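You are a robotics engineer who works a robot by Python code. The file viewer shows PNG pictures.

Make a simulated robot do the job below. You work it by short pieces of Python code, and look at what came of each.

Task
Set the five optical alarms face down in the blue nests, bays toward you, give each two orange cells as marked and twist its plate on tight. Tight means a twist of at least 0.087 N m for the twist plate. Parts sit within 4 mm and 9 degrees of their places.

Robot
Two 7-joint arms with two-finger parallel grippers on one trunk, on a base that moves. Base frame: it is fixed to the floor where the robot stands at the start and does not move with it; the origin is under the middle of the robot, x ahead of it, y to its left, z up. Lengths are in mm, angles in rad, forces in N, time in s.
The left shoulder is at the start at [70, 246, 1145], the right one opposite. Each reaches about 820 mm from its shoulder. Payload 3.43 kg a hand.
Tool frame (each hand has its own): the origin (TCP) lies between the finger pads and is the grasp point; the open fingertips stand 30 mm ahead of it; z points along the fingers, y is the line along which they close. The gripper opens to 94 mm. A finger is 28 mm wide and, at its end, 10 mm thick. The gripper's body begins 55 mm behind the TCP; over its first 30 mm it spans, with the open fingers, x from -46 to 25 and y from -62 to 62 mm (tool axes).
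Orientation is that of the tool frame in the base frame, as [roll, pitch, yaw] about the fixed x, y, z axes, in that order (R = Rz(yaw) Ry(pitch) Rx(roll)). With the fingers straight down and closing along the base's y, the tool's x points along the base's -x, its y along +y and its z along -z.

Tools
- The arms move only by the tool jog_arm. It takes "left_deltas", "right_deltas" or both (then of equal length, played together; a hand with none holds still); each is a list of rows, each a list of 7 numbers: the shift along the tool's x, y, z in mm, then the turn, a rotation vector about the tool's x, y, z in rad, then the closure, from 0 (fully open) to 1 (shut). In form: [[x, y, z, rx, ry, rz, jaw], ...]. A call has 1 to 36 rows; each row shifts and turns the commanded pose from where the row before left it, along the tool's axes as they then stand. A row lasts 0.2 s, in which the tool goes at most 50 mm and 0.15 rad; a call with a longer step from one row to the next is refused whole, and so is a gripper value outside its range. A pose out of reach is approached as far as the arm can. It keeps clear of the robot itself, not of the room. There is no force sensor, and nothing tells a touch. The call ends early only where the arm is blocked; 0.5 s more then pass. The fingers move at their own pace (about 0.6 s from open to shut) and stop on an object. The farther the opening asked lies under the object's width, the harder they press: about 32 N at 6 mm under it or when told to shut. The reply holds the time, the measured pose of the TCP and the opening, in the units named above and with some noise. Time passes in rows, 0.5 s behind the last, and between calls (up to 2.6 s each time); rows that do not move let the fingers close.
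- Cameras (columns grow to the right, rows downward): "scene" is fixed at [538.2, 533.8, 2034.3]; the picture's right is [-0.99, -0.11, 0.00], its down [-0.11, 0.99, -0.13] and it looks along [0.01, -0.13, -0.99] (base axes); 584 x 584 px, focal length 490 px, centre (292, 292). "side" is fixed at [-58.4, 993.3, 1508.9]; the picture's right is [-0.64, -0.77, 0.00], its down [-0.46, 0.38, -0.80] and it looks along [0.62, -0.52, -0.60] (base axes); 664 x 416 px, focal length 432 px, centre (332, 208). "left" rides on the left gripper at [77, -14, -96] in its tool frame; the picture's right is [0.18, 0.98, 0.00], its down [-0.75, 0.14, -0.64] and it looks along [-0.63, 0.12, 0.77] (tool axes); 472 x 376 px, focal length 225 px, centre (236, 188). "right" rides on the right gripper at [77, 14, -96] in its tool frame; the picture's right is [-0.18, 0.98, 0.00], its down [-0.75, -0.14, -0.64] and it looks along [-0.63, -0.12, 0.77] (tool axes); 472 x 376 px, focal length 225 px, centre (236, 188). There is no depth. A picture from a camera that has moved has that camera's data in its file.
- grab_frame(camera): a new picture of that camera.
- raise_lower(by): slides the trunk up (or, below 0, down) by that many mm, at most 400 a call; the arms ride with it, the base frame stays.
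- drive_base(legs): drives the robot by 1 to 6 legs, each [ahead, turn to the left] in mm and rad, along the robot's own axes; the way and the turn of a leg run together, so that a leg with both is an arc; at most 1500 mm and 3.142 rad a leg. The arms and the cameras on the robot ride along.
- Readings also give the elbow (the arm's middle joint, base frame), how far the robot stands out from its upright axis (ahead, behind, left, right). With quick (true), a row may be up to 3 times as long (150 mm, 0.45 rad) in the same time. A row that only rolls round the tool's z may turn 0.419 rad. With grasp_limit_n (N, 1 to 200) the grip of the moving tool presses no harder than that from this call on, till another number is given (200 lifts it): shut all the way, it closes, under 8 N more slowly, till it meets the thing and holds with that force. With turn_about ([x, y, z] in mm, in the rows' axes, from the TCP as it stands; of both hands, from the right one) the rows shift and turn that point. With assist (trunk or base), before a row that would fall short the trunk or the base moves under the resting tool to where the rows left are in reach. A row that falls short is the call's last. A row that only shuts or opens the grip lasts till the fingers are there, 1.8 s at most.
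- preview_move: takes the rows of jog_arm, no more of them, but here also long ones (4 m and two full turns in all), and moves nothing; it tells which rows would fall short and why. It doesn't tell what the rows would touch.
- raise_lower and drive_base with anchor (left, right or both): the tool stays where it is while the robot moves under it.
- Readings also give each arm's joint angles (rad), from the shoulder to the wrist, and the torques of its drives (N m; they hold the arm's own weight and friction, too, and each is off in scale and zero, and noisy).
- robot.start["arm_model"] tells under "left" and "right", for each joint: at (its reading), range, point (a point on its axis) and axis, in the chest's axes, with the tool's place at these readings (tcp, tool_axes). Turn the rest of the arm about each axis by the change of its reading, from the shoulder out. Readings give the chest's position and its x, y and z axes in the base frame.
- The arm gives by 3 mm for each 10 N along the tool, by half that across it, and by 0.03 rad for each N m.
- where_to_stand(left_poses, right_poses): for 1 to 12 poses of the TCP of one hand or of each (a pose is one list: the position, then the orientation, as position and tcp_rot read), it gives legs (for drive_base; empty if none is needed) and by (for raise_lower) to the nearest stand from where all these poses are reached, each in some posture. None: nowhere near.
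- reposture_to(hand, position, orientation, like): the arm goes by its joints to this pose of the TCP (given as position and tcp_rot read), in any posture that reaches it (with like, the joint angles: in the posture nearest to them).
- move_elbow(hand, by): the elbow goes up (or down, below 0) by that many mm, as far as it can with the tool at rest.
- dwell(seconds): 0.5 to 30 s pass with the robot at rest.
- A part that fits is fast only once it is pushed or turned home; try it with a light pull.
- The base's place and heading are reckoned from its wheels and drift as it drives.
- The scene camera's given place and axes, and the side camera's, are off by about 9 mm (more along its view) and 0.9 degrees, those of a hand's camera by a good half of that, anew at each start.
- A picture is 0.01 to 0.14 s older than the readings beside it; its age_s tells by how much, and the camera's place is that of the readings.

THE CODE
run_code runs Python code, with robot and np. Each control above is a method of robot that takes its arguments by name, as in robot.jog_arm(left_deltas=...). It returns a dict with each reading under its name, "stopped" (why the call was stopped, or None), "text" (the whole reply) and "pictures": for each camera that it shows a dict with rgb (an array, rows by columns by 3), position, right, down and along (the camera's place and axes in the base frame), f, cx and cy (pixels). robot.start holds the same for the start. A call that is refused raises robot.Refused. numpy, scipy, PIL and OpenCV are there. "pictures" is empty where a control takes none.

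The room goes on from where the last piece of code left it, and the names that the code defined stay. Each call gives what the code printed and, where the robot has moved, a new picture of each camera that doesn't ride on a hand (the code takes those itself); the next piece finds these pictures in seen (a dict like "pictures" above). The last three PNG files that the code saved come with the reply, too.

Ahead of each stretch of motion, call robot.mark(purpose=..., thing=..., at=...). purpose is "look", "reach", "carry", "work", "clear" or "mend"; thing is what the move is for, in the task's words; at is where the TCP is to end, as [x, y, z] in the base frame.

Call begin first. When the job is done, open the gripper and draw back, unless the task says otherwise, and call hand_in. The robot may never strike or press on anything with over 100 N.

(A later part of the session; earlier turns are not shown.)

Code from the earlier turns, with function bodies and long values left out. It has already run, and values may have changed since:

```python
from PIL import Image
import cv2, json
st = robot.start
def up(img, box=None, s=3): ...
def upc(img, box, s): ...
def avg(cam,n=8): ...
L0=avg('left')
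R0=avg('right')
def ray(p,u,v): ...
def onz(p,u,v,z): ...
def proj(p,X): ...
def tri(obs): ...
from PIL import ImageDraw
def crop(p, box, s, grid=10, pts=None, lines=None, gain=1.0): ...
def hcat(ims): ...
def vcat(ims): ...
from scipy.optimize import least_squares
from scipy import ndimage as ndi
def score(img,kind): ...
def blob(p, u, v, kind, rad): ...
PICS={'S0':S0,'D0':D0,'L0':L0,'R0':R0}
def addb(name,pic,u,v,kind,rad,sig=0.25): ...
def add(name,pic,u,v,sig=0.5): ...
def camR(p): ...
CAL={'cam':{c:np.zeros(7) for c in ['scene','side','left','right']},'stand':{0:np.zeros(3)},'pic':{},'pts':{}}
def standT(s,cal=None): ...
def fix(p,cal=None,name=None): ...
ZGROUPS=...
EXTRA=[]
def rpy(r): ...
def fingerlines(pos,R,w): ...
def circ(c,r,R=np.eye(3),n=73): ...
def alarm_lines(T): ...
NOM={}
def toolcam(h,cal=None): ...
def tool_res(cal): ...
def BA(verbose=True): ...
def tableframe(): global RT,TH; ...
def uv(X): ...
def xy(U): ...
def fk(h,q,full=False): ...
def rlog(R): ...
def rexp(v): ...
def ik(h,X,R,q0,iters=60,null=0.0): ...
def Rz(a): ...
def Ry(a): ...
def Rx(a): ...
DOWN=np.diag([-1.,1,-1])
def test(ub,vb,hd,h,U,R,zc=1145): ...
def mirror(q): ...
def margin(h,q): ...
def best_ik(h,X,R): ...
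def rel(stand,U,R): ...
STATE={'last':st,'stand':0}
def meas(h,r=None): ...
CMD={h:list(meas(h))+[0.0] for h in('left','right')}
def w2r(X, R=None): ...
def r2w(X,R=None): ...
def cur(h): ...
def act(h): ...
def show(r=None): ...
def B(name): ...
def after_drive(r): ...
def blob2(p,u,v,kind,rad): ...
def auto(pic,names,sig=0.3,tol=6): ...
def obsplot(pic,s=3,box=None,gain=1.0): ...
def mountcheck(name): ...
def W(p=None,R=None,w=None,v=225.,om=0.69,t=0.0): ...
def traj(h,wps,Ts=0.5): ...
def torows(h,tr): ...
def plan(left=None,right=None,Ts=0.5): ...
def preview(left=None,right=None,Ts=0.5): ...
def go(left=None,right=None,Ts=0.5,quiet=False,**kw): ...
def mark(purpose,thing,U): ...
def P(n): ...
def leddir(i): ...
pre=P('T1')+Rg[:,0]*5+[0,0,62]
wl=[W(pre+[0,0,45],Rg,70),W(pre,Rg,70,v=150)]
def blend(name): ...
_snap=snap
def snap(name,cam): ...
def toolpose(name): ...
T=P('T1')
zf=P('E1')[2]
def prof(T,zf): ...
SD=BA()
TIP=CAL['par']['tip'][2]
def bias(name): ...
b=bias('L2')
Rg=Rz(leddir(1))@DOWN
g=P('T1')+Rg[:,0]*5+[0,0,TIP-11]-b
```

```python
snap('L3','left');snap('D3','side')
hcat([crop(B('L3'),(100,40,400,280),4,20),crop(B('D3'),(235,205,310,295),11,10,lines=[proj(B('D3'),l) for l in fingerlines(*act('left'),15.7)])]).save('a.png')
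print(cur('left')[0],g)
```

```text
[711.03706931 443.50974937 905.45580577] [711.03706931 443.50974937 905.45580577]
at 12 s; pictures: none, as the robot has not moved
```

View /workdir/runs/start0/a.png

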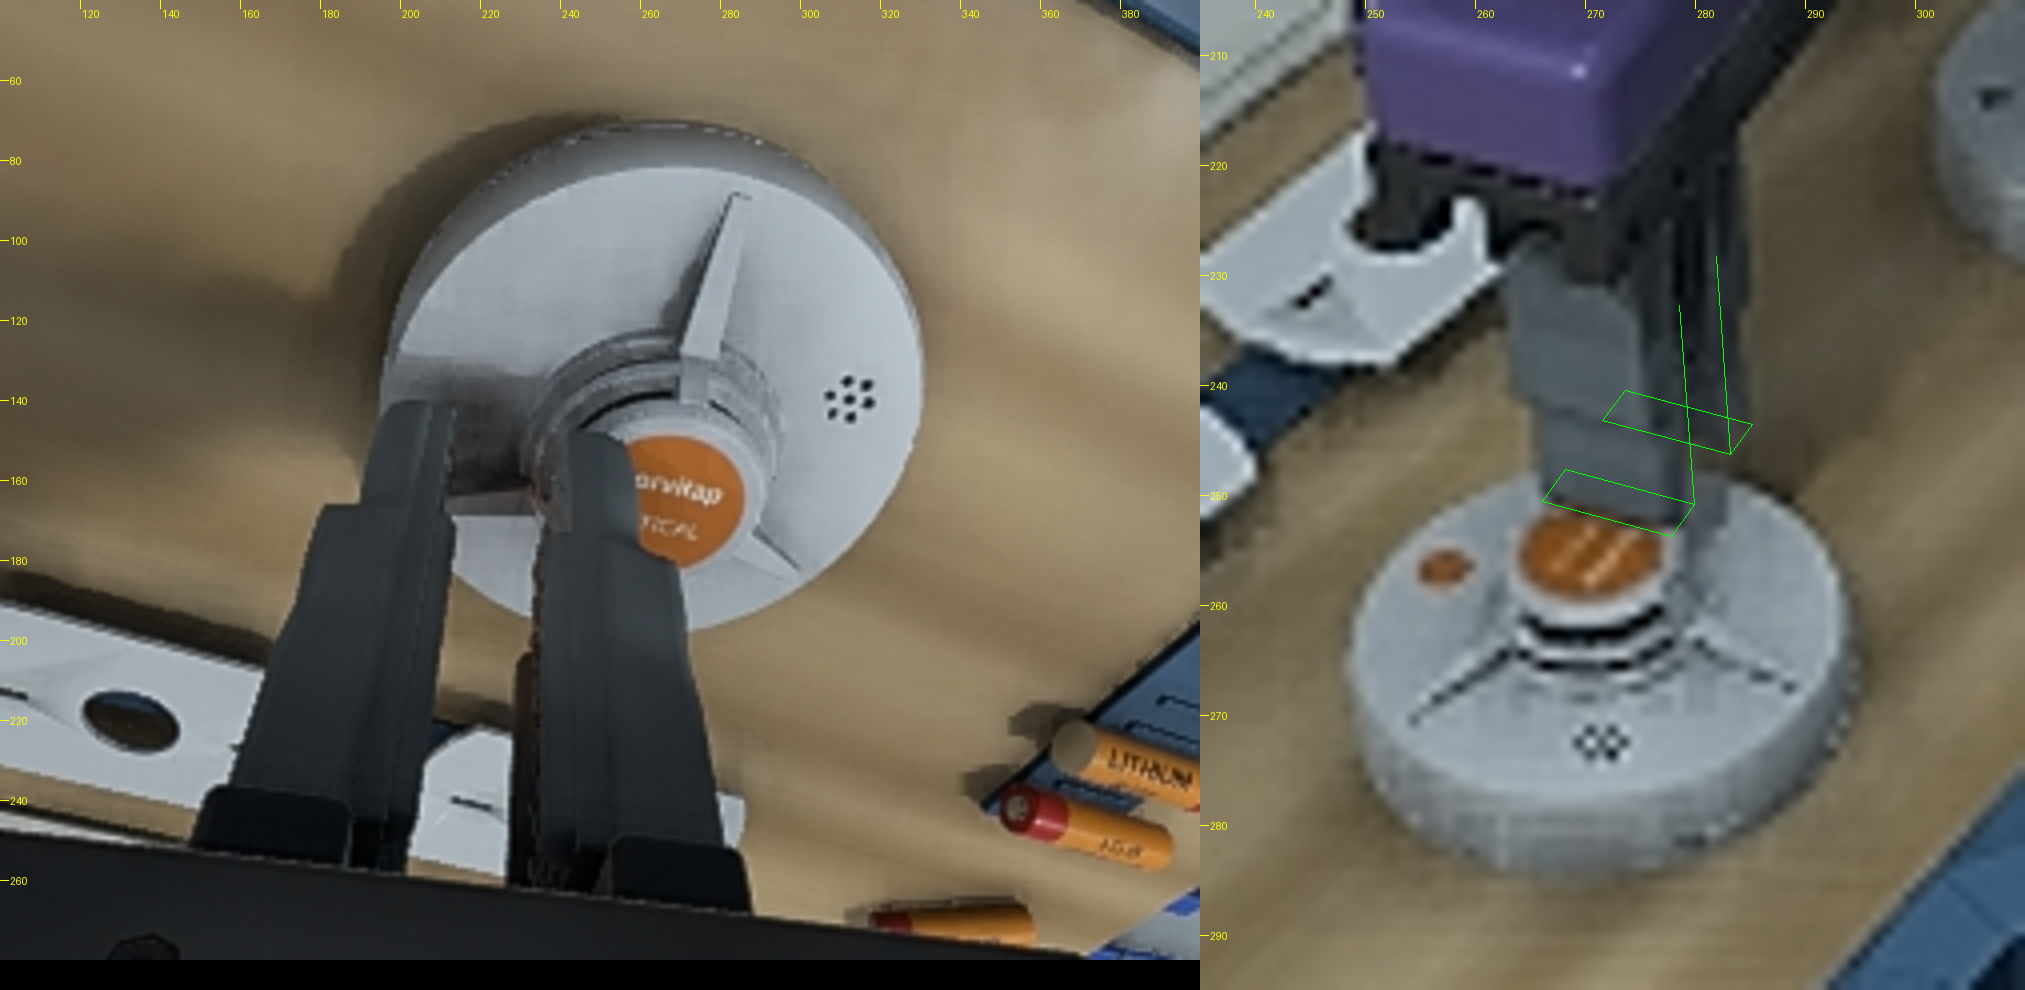

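```python
zf=P('E1')[2]
Zn=onz(B('L3'),312.3,139.8,zf); En=onz(B('D3'),*blob2(PICS['D3'],257.4,256.5,'orange',3.5)[0],zf)
print(Zn-P('Z1'),En-P('E1'))
sh=((Zn-P('Z1'))*2+(En-P('E1')))/3; sh[2]=0
T1n=P('T1')+sh; pre=T1n+Rg[:,0]*5+[0,0,TIP+18]
mark('mend','optical alarm 1',pre)
c=cur('left')[0]
go(left=[W([c[0],c[1],938],v=70),W([c[0],c[1]+8,942],w=45,t=0.3),W(pre,w=70,v=70)],Ts=0.3)
snap('L4','left');snap('D4','side')
hcat([crop(B('L4'),(100,40,400,280),4,20),crop(B('D4'),(235,205,310,295),11,10,lines=[proj(B('D4'),l) for l in fingerlines(*act('left'),70)])]).save('a.png')
```

```text
[-10.6597374   27.83494001   0.01509517] [-11.14998457  25.27580729   0.        ]
left bench [701.1 469.8 937. ] err [0.9 0.3 1.2] [-0.002  0.006 -0.004] w 69.7 q [ 2.6  -0.12 -0.21  2.01  0.55 -0.76  0.03] elb [ 490.  401. 1378.]
right bench [ 593.5  211.3 1125.3] err [0.7 0.4 1.1] [-0.001  0.     0.001] w 94.1 q [ 2.14  0.28  1.54  1.8   1.52  1.91 -2.25] elb [ 532. -123. 1296.]
t 13.5 stopped None chest [167.2, 253.6, 1144.9]
at 14 s; pictures: scene, side
```

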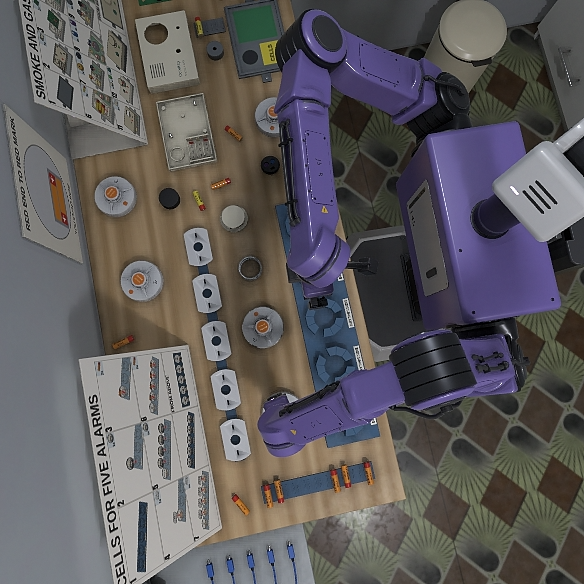

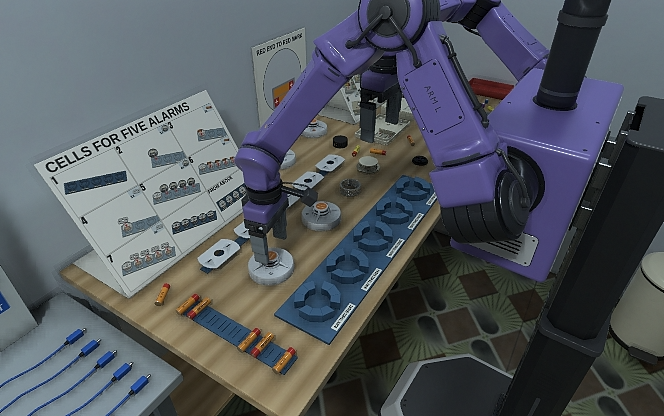

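```python
def edgefit(pics,model,x0,sc,ranges=(5,2.5,1.5),prior=None,verbose=True,masks=None,minc=4.):
    """model(x)-> list of (points Nx3, channel, sign); polylines; sign +1: brighter on the left of travel in the picture, 0: any"""
    x=np.array(x0,float); sc=np.array(sc,float); cache={}
    def chan(i,k):
        if (i,k) not in cache: cache[i,k]=ndi.gaussian_filter(score(pics[i]['rgb'],k),0.5)
        return cache[i,k]
    for rg in ranges:
        M=[]
        cur_=model(x)
        for i,p in enumerate(pics):
            H,Wd=p['rgb'].shape[:2]
            for ci,c in enumerate(cur_):
                if len(c)>3 and c[3] is not None and i not in c[3]: continue
                pts,k,sg=c[:3]; q=proj(p,pts); t=np.gradient(q,axis=0); t/=np.linalg.norm(t,axis=1,keepdims=True)+1e-9; n=np.c_[t[:,1],-t[:,0]]
                s=np.arange(-rg-.5,rg+.51,0.25); S=q[:,None]+n[:,None]*s[None,:,None]
                I=ndi.map_coordinates(chan(i,k),[S[...,1]-.5,S[...,0]-.5],order=1,mode='nearest')
                G=(I[:,4:]-I[:,:-4]); ss=s[2:-2]; G=np.abs(G) if sg==0 else G*sg
                j=(G*np.exp(-.5*(ss/(rg*1.2))**2)).argmax(1); gm=G[np.arange(len(G)),j]
                wgt=np.clip(G-gm[:,None]*0.6,0,None)*(np.abs(ss[None]-ss[j][:,None])<1.1); d=(wgt*ss).sum(1)/(wgt.sum(1)+1e-9)
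                ok=(gm>minc)&(j>0)&(j<len(ss)-1)&(q[:,0]>2)&(q[:,0]<Wd-2)&(q[:,1]>2)&(q[:,1]<H-2)
                if masks is not None and masks[i] is not None:
                    ok&=masks[i][np.clip(q[:,1].astype(int),0,H-1),np.clip(q[:,0].astype(int),0,Wd-1)]==0
                M.append((i,ci,ok,(q+n*d[:,None])[ok],n[ok]))
        def res(y):
            c=model(y); r=[((proj(pics[i],c[ci][0][ok])-q)*n).sum(1)/0.35 for i,ci,ok,q,n in M]
            if prior is not None: r.append((y-np.array(x0))/prior)
            return np.concatenate(r)
        s=least_squares(res,x,x_scale=sc,loss='cauchy',f_scale=1.0); x=s.x
    if verbose: print('edgefit n',len(s.fun),'of',sum(len(m[2]) for m in M),'med px',round(np.median(np.abs(s.fun))*.35,2))
    return x
def boxpts(lo,hi): return np.array([[x,y,z] for x in(lo[0],hi[0]) for y in(lo[1],hi[1]) for z in(lo[2],hi[2])])
def fingermask(h,w,grow=3,shape=(376,472)):
    m=np.zeros(shape,np.uint8); tc=toolcam(h)
    for s in(1,-1):
        for lo,hi in(((-14,w/2,5),(14,w/2+11,TIP)),((-15,w/2,-55),(15,w/2+16,8)),((-16,w/2-2,-60),(16,w/2+20,-42))):
            q=proj(tc,boxpts(lo,hi)*[1,s,1]); cv2.fillConvexPoly(m,cv2.convexHull(np.round(q).astype(np.int32)),1)
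    q=proj(tc,np.array([[25,-48,-55],[25,48,-55]])); k=(q[1,1]-q[0,1])/(q[1,0]-q[0,0]); yy,xx=np.mgrid[:shape[0],:shape[1]]; m[yy>q[0,1]+k*(xx-q[0,0])-2]=1
    return cv2.dilate(m,np.ones((2*grow+1,2*grow+1),np.uint8))
def fm(name): p=PICS[name]; return fingermask(p['cam'],p['read'][p['cam']+'_grip_width']) if p['cam'] in CMD else None
# alarm frame: origin at the face centre, z out of the face, x toward the lamp
AL=dict(rl=13.6,ht=17.8,rf=47.0,re=4.7,de=34.9)
def alarm_face(X,R,A=None):
    A=A or AL; f=lambda c,r,n:X+circ(c,r,n=n)@R.T
    return [(f([0,0,A['ht']],A['rl'],60),'orange',0),(f([A['de'],0,0],A['re'],30),'orange',0),(f([0,0,0],A['rf'],120),'white',0)]
def drawmodel(p,curves,box=None,s=5,gain=1.0,pad=15):
    ls=[proj(p,c[0] if isinstance(c,tuple) else c) for c in curves]
    if box is None: a=np.vstack(ls); box=(*(a.min(0)-pad),*(a.max(0)+pad))
    return crop(p,box,s,20,lines=ls,gain=gain)
# learn the sizes from the pictures taken before the slip
def m0(x): return alarm_face(x[:3],Rz(x[3]),dict(rl=x[4],ht=x[5],rf=x[6],re=x[7],de=x[8]))
nm=['L2','R1','L1']
x=edgefit([B(n) for n in nm],m0,[*P('T1')[:2],zf,leddir(1),13.6,17.8,47,4.7,34.9],[1,1,1,.02,1,1,1,1,1],masks=[fm(n) for n in nm],ranges=(2,1.5))
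print(np.round(x,2),P('T1'),zf); AL.update(rl=x[4],ht=x[5],rf=x[6],re=x[7],de=x[8]); ZF=x[2]
def find_alarm(name,X0,a0,freez=False,ranges=(6,3,1.5)):
    x=edgefit([B(name)],lambda x:alarm_face(x[:3],Rz(x[3])),[X0[0],X0[1],ZF,a0],[1,1,1,.02],masks=[fm(name)],prior=np.array([10,10,5 if freez else 0.02,1]),ranges=ranges)
    return x
xa=find_alarm('L4',T1n,leddir(1)); print(xa,np.degrees(xa[3])); print(find_alarm('L4',T1n,leddir(1),True), bias('L4'))
drawmodel(B('L4'),alarm_face(xa[:3],Rz(xa[3])),s=6,pad=40).save('a.png')
```

```text
edgefit n 603 of 630 med px 0.15
[716.11 443.6  869.21   0.2   13.5   19.3   47.39   4.73  35.95] [715.95657726 443.55931349 888.6578304 ] 870.8532723014404
edgefit n 192 of 210 med px 0.14
[705.37788355 472.51046428 868.73293313   0.16122017] 9.237235586529009
edgefit n 192 of 210 med px 0.14
[705.39054229 472.50964781 868.70513326   0.16158417] [ 1.7427303  -0.86733559  0.74888061]
at 14 s; pictures: a.png
```

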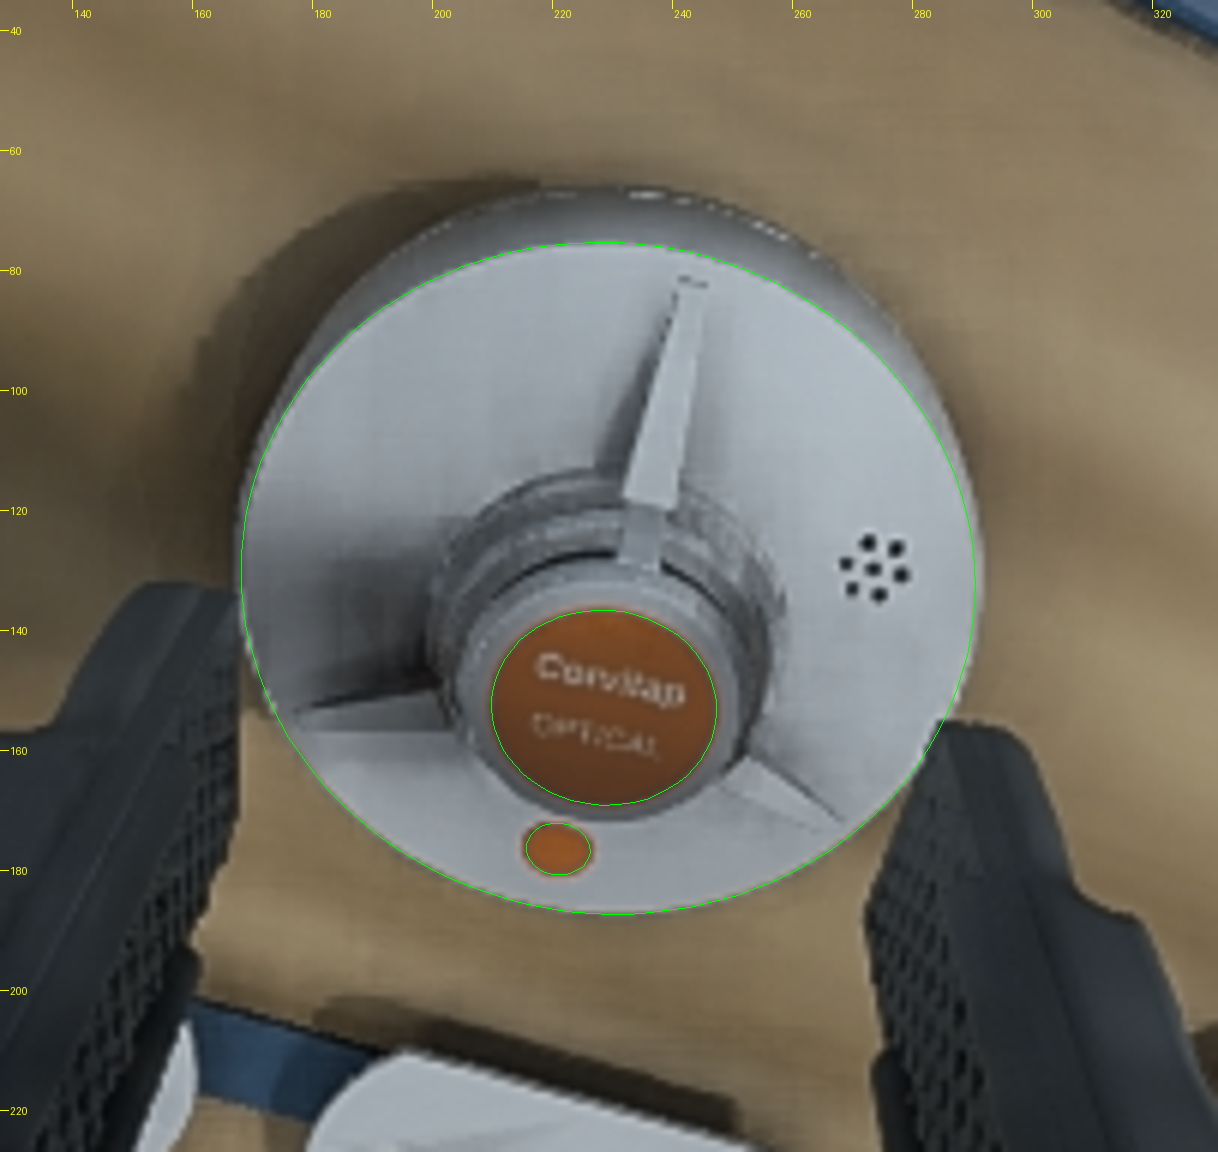

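```python
def alarm_face(X,R,A=None):
    A=A or AL; f=lambda c,r,n:X+circ(c,r,n=n)@R.T
    return [(f([0,0,A['ht']],A['rl'],60),'orange',0),(f([A['de'],0,1.5],A['re'],30),'orange',0),(f([0,0,0],A['rf'],120),'white',0)]
x=edgefit([B(n) for n in nm],m0,[*P('T1')[:2],ZF,leddir(1),13.5,19.3,47.4,4.7,35],[1,1,1,.02,1,1,1,1,1],masks=[fm(n) for n in nm],ranges=(2,1.5))
print(np.round(x,2)); AL.update(rl=x[4],ht=x[5],rf=x[6],re=x[7],de=x[8]); ZF=x[2]
xa=find_alarm('L4',xa,xa[3]); b=bias('L4'); print(xa,b)
Rg=Rz(xa[3])@DOWN; g=xa[:3]+[0,0,AL['ht']+TIP-12]+Rg[:,0]*5.5-b
mark('mend','optical alarm 1',g)
go(left=[W(g+[0,0,15],Rg,60,v=70),W(g,Rg,54,v=60)],Ts=0.3)
snap('L5','left');snap('D5','side')
hcat([crop(B('L5'),(130,60,350,240),5,20),crop(B('D5'),(235,210,305,290),11,10,lines=[proj(B('D5'),l) for l in fingerlines(*act('left'),54)])]).save('a.png')
def intool(name,X,R):
    Xt,Rt=toolpose(name); return Rt.T@(X-Xt),Rt.T@R
x5=find_alarm('L5',xa,xa[3],True); print(x5,intool('L5',x5[:3]+[0,0,AL['ht']],Rz(x5[3]))[0])
```

```text
edgefit n 604 of 630 med px 0.13
[716.15 443.62 869.09   0.2   13.51  19.35  47.41   4.6   34.97]
edgefit n 194 of 210 med px 0.15
[705.40534942 472.53162789 868.6253119    0.15695599] [ 1.7427303  -0.86733559  0.74888061]
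left bench [700.2 473.8 905.2] err [2.  1.2 0.8] [-0.     0.005  0.004] w 53.8 q [ 2.52 -0.09 -0.2   2.    0.52 -0.66 -0.04] elb [ 506.  408. 1363.]
right bench [ 593.5  211.  1125.1] err [0.7 0.1 0.9] [-0.    -0.     0.001] w 94.1 q [ 2.14  0.28  1.54  1.8   1.52  1.91 -2.25] elb [ 532. -123. 1296.]
t 15.1 stopped None chest [167.3, 253.3, 1144.9]
edgefit n 161 of 210 med px 0.21
[705.58550894 473.03236455 868.6854917    0.15379806] [-4.82770665 -0.18853157 17.52893602]
at 15 s; pictures: scene, side, a.png
```

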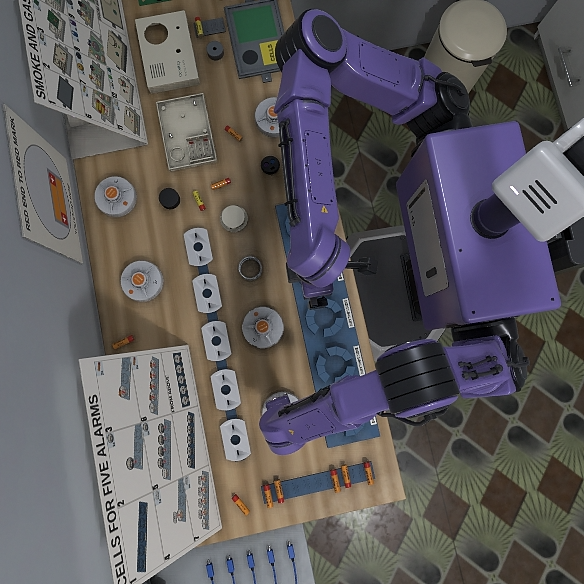

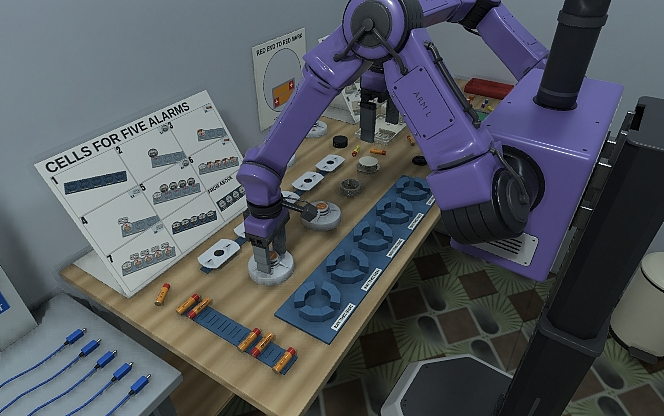

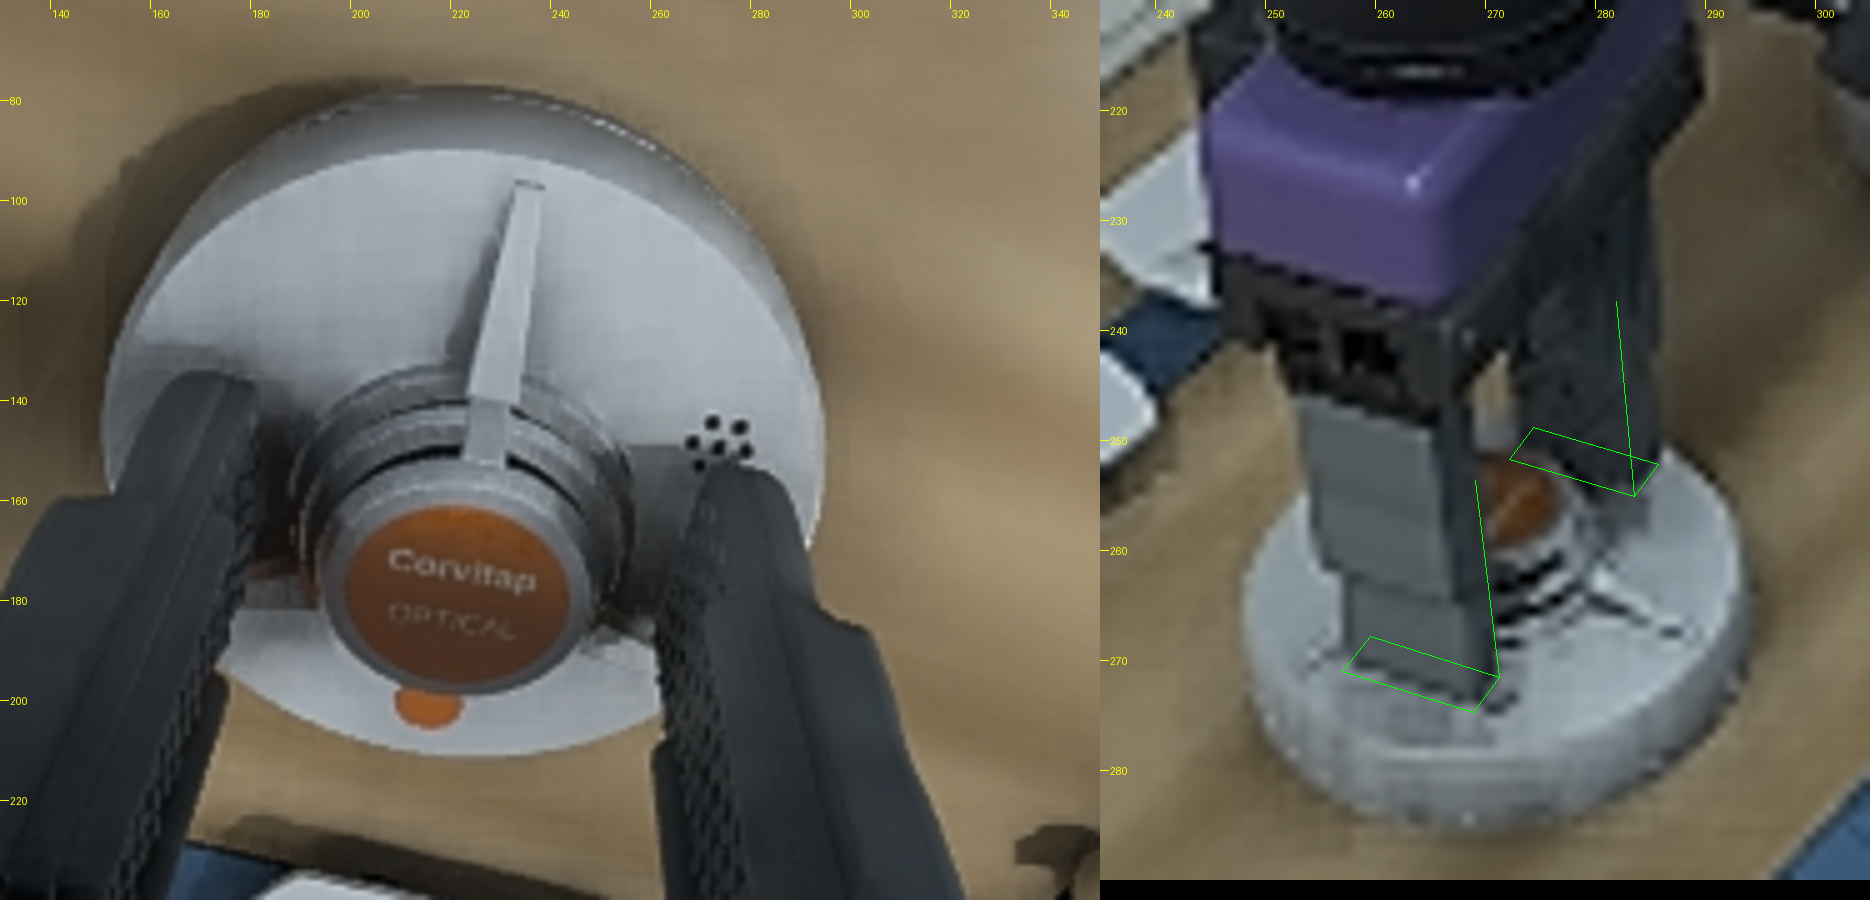

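```python
def grip(h,w,n=1,**kw):
    j=float(np.clip(1-w/94.,0,1)); r=robot.jog_arm(**{h+'_deltas':[[0,0,0,0,0,0,j]]*n},**kw); STATE['last']=r; CMD[h][2]=j; show(); return r
r=grip('left',0,grasp_limit_n=12); print(r['text'])
snap('L6','left');snap('D6','side')
hcat([crop(B('L6'),(130,60,350,240),5,20),crop(B('D6'),(235,210,305,290),11,10)]).save('a.png')
x6=find_alarm('L6',x5,x5[3],True); print(x6,intool('L6',x6[:3]+[0,0,AL['ht']],Rz(x6[3]))[0])
```

```text
left bench [700.2 473.3 905.4] err [2.  0.8 1. ] [ 0.    -0.004  0.003] w 43.0 q [ 2.52 -0.09 -0.2   2.01  0.52 -0.65 -0.04] elb [ 508.  406. 1363.]
right bench [ 593.3  211.  1125.1] err [0.4 0.1 0.9] [-0.    -0.     0.001] w 94.1 q [ 2.14  0.28  1.54  1.8   1.52  1.91 -2.25] elb [ 532. -123. 1296.]
t 16.9 stopped None chest [167.2, 253.2, 1144.9]
time_s: 16.9
left_position: [529.0, 656.3, 905.4]
left_tcp_rot: [-3.141, 0.004, -2.683]
left_grip_width: 43.0
left_joint angles: [2.525, -0.086, -0.199, 2.007, 0.518, -0.651, -0.042]
left_joint torques: [13.01, -0.94, -1.15, -4.87, -0.03, 0.01, -0.01]
left_elbow: [365.0, 535.5, 1363.4]
right_position: [504.1, 374.1, 1125.1]
right_tcp_rot: [3.14, -0.002, -2.89]
right_grip_width: 94.1
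right_joint angles: [2.142, 0.284, 1.538, 1.801, 1.517, 1.913, -2.25]
right_joint torques: [12.51, 3.56, 6.45, -4.35, 0.04, -0.03, 0.02]
right_elbow: [543.6, 37.0, 1295.6]
left joints allow a turn about the tool's z of: [4.363, -1.047]
trunk travel left (down, up): [-725.0, 115.0]
robot x, y, heading: [165.4, 255.4, 0.25]
stands out: [506.0, 272.0, 353.0, 351.0]
chest position: [167.2, 253.2, 1144.9]
chest axes: [[0.9685, 0.2492, 0.0], [-0.2492, 0.9685, 0.0], [0.0, 0.0, 1.0]]
edgefit n 161 of 210 med px 0.22
[706.43908462 472.95545676 868.54977726   0.15621192] [-5.97398564  0.33397147 17.68254703]
at 17 s; pictures: scene, side, a.png
```

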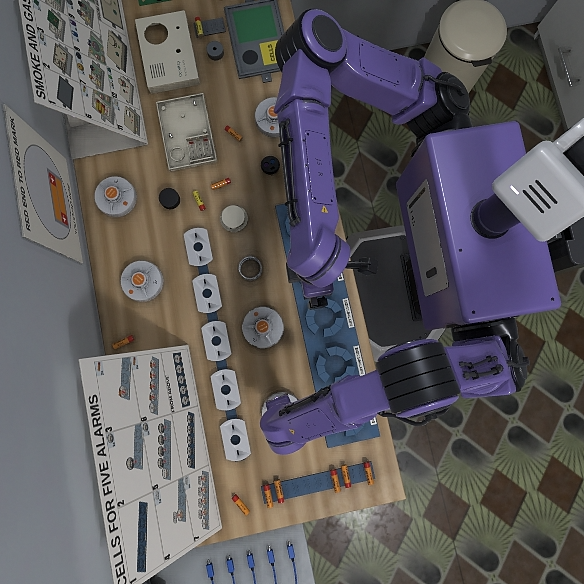

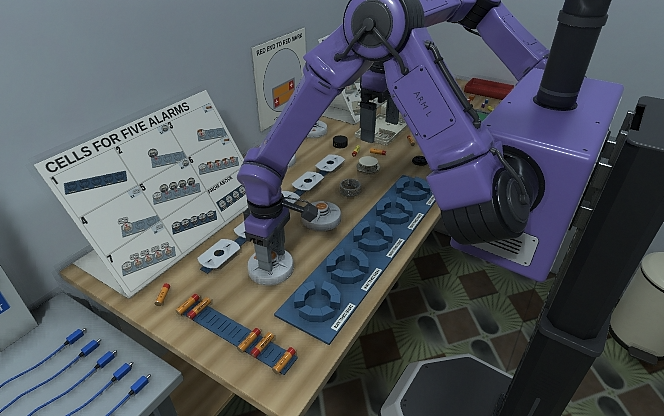

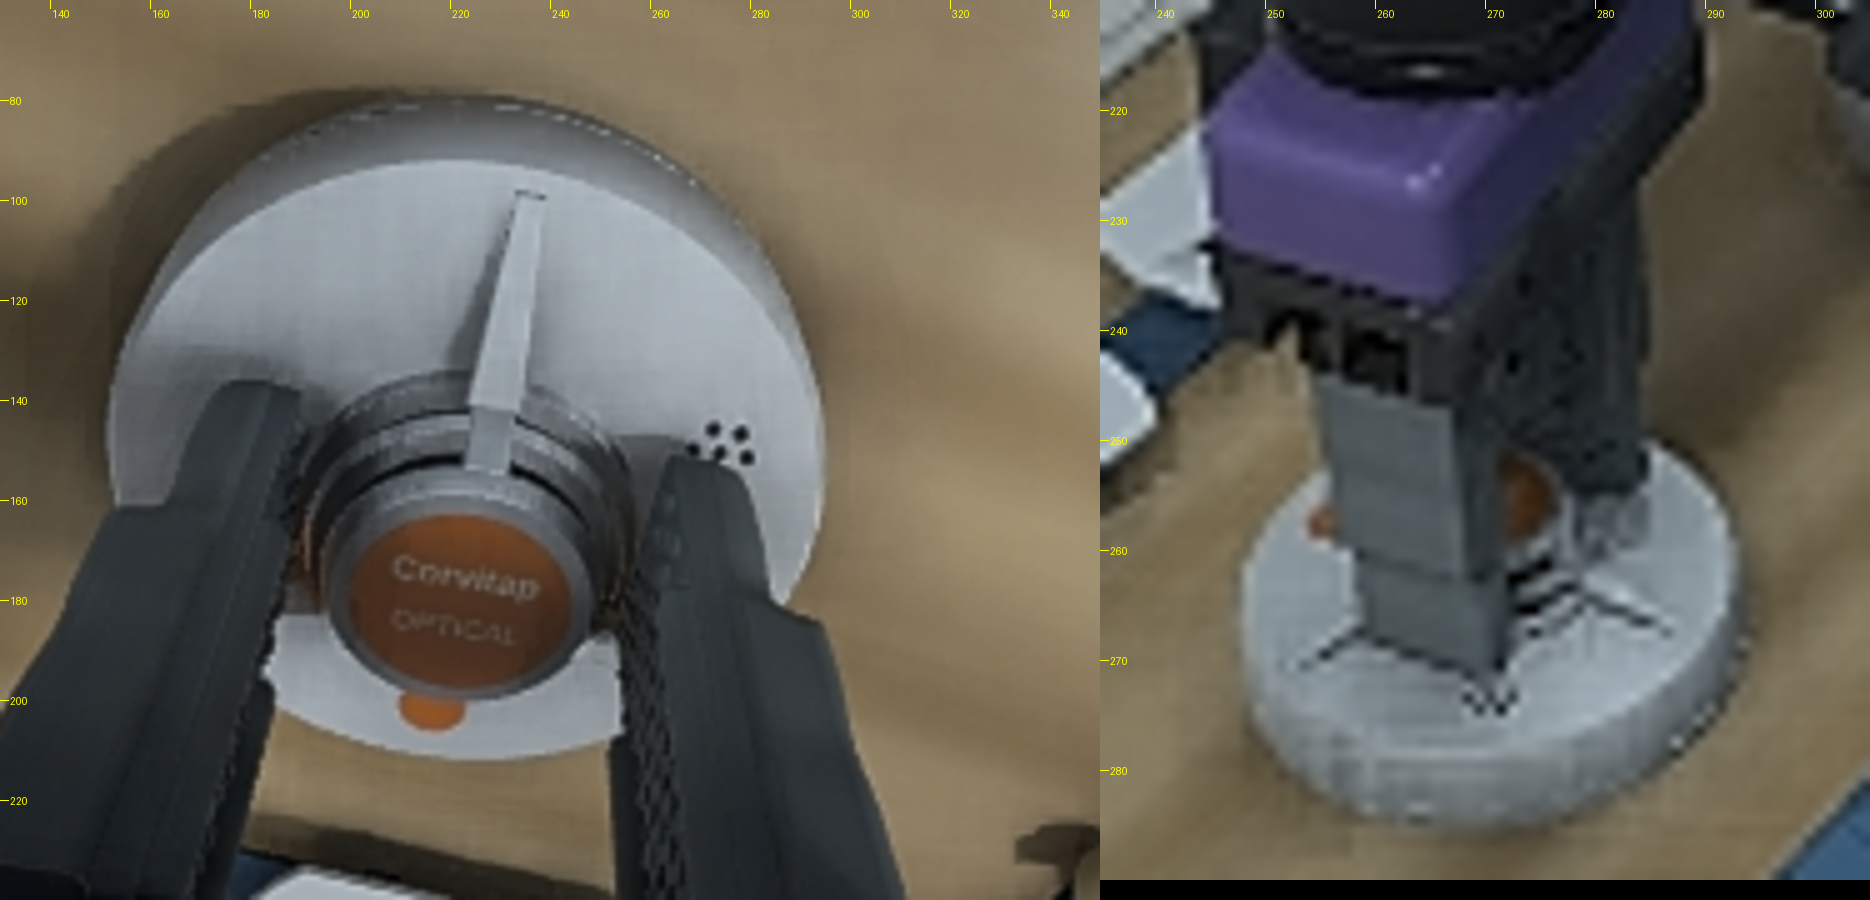

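```python
def held_alarm(name,X0,R0,ranges=(5,2.5,1.5),verbose=True):
    h=PICS[name]['cam']; tc=dict(toolcam(h)); tc['rgb']=PICS[name]['rgb']
    x=edgefit([tc],lambda x:alarm_face(x[:3],rexp(x[3:])@R0),[*X0,0,0,0],[1,1,1,.02,.02,.02],masks=[fm(name)],ranges=ranges,prior=np.array([10,10,10,.3,.3,.3]),verbose=verbose)
    return x[:3],rexp(x[3:])@R0,tc
RA0=np.diag([-1.,1,-1])   # alarm in the holding tool: lamp toward -x, face toward the hand
X6,R6,_=held_alarm('L6',[-6,0,37],RA0); print(X6,rlog(R6@RA0.T))
c=cur('left')[0]
mark('carry','optical alarm 1',c+[0,0,30])
go(left=[W(c+[0,0,30],v=60)],Ts=0.4)
snap('L7','left');snap('D7','side')
X7,R7,tc=held_alarm('L7',X6,R6); print(X7,rlog(R7@RA0.T))
hcat([drawmodel(tc,alarm_face(X7,R7),(130,60,350,240),5),crop(B('D7'),(235,205,305,290),11,10)]).save('a.png')
```

```text
edgefit n 163 of 210 med px 0.21
[-5.99297886  0.44745478 37.16571691] [-0.01111407  0.00029297  0.0067231 ]
left bench [699.7 472.4 936.2] err [ 1.4 -0.2  1.8] [ 0.    -0.004  0.003] w 23.4 q [ 2.6  -0.12 -0.22  2.02  0.55 -0.74 -0.02] elb [ 489.  399. 1376.]
right bench [ 593.4  211.  1125. ] err [0.5 0.  0.8] [-0.    -0.     0.001] w 94.1 q [ 2.14  0.28  1.54  1.8   1.52  1.91 -2.25] elb [ 532. -123. 1296.]
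t 18.6 stopped None chest [167.2, 253.1, 1144.8]
edgefit n 38 of 210 med px 0.17
[-3.83878128  0.60520068 36.04028948] [-0.1654375   0.03338382  0.05647475]
at 20 s; pictures: scene, side, a.png
```

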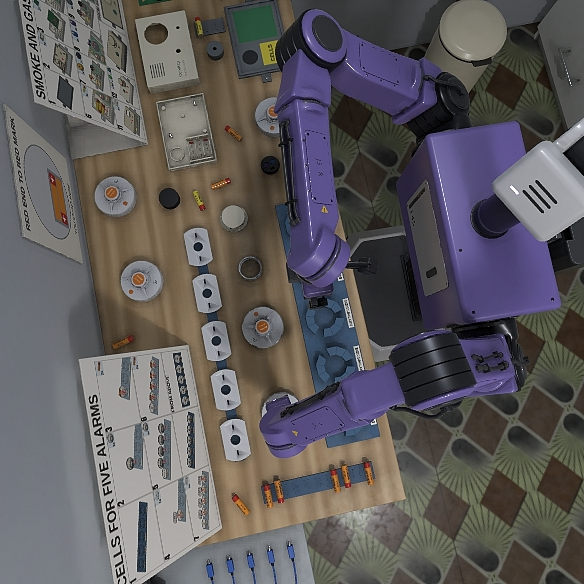

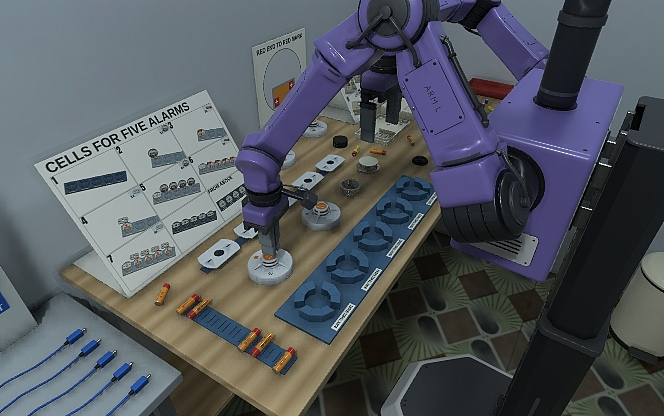

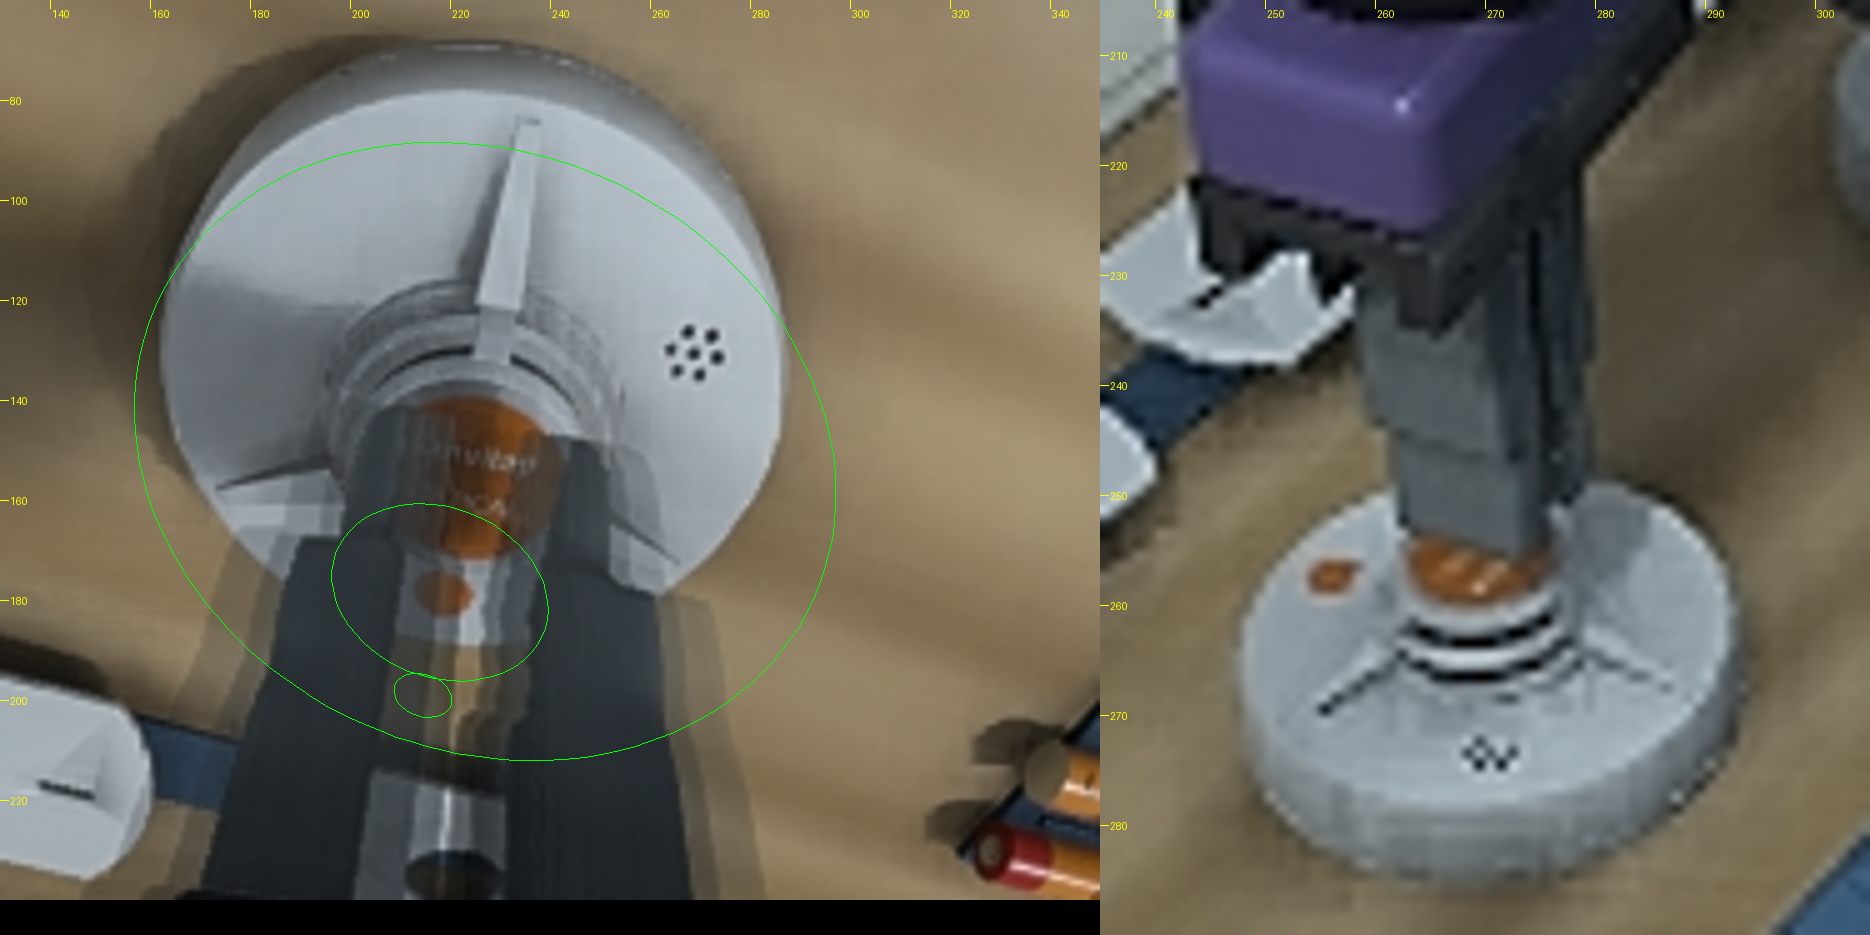

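```python
print(PICS['L5']['read']['left_joint torques'],PICS['L6']['read']['left_joint torques'])
views=[('L2',None),('L4',None),('L5',None),('R1',None)]
poses={'L2':find_alarm('L2',P('T1'),leddir(1),True),'L4':xa,'L5':x5,'R1':find_alarm('R1',P('T1'),leddir(1),False,(2,1.5))}
rs=np.arange(12,27,0.1); hs=np.arange(-2,22,0.1); maps=[]
for n in ['L2','L4','L5','R1']:
    p=B(n); x=poses[n]; I=ndi.gaussian_filter(score(p['rgb'],'white'),0.3); gy,gx=np.gradient(I); G=np.hypot(gx,gy); m=fm(n)
    d=p['position']-x[:3]; a0=np.arctan2(d[1],d[0]); an=a0+np.radians(np.arange(-85,86,3.)); rel_=(np.degrees(an-x[3])-60)%120; an=an[(rel_>16)&(rel_<104)]
    Rr,Hh,An=np.meshgrid(rs,hs,an,indexing='ij'); X=np.stack([x[0]+Rr*np.cos(An),x[1]+Rr*np.sin(An),x[2]+Hh],-1); q=proj(p,X)
    v=ndi.map_coordinates(G,[q[...,1]-.5,q[...,0]-.5],order=1); M=np.sqrt(v).mean(-1).T[::-1]; maps.append(M)
import matplotlib; matplotlib.use('Agg'); import matplotlib.pyplot as plt
fig,ax=plt.subplots(1,4,figsize=(18,8))
for a_,M,n in zip(ax,maps,['L2','L4','L5','R1']): a_.imshow(M,extent=[rs[0],rs[-1],hs[0],hs[-1]]); a_.set_title(n); a_.grid(alpha=.3)
plt.tight_layout(); plt.savefig('a.png',dpi=100)
hcat([crop(B('L5'),(180,125,270,210),11,10,gain=1.2),crop(B('L6'),(180,125,270,210),11,10,gain=1.2)]).save('b.png')
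crop(B('L2'),(0,0,90,100),12,10).save('c.png')
```

```text
[12.33, -1.09, -1.28, -4.38, -0.04, 0.04, -0.01] [13.01, -0.94, -1.15, -4.87, -0.03, 0.01, -0.01]
edgefit n 211 of 210 med px 0.15
edgefit n 206 of 210 med px 0.12
Traceback (most recent call last):
  File "code24", line 11, in <module>
    import matplotlib; matplotlib.use('Agg'); import matplotlib.pyplot as plt
    ^^^^^^^^^^^^^^^^^
ModuleNotFoundError: No module named 'matplotlib'
at 20 s; pictures: none, as the robot has not moved
```

```python
ims=[]
for M in maps:
    g8=(255*(M-M.min())/(M.max()-M.min())).astype(np.uint8); im=Image.fromarray(cv2.applyColorMap(g8,cv2.COLORMAP_VIRIDIS)[...,::-1]).resize((450,720)); d=ImageDraw.Draw(im)
    for r_ in range(12,27,2): d.line([(r_-12)*30,0,(r_-12)*30,720],fill=(255,255,255),width=1); d.text(((r_-12)*30+2,705),str(r_))
    for h_ in range(-2,22,2): d.line([0,(22-h_)*30,450,(22-h_)*30],fill=(200,200,200)); d.text((2,(22-h_)*30-12),str(h_))
    ims.append(im)
hcat(ims).save('a.png')
hcat([crop(B('L5'),(180,125,270,210),11,10,gain=1.2),crop(B('L6'),(180,125,270,210),11,10,gain=1.2)]).save('b.png')
crop(B('L1'),(0,40,65,115),14,10,gain=1.2).save('c.png')
```

```text
at 20 s; pictures: a.png, b.png, c.png
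```

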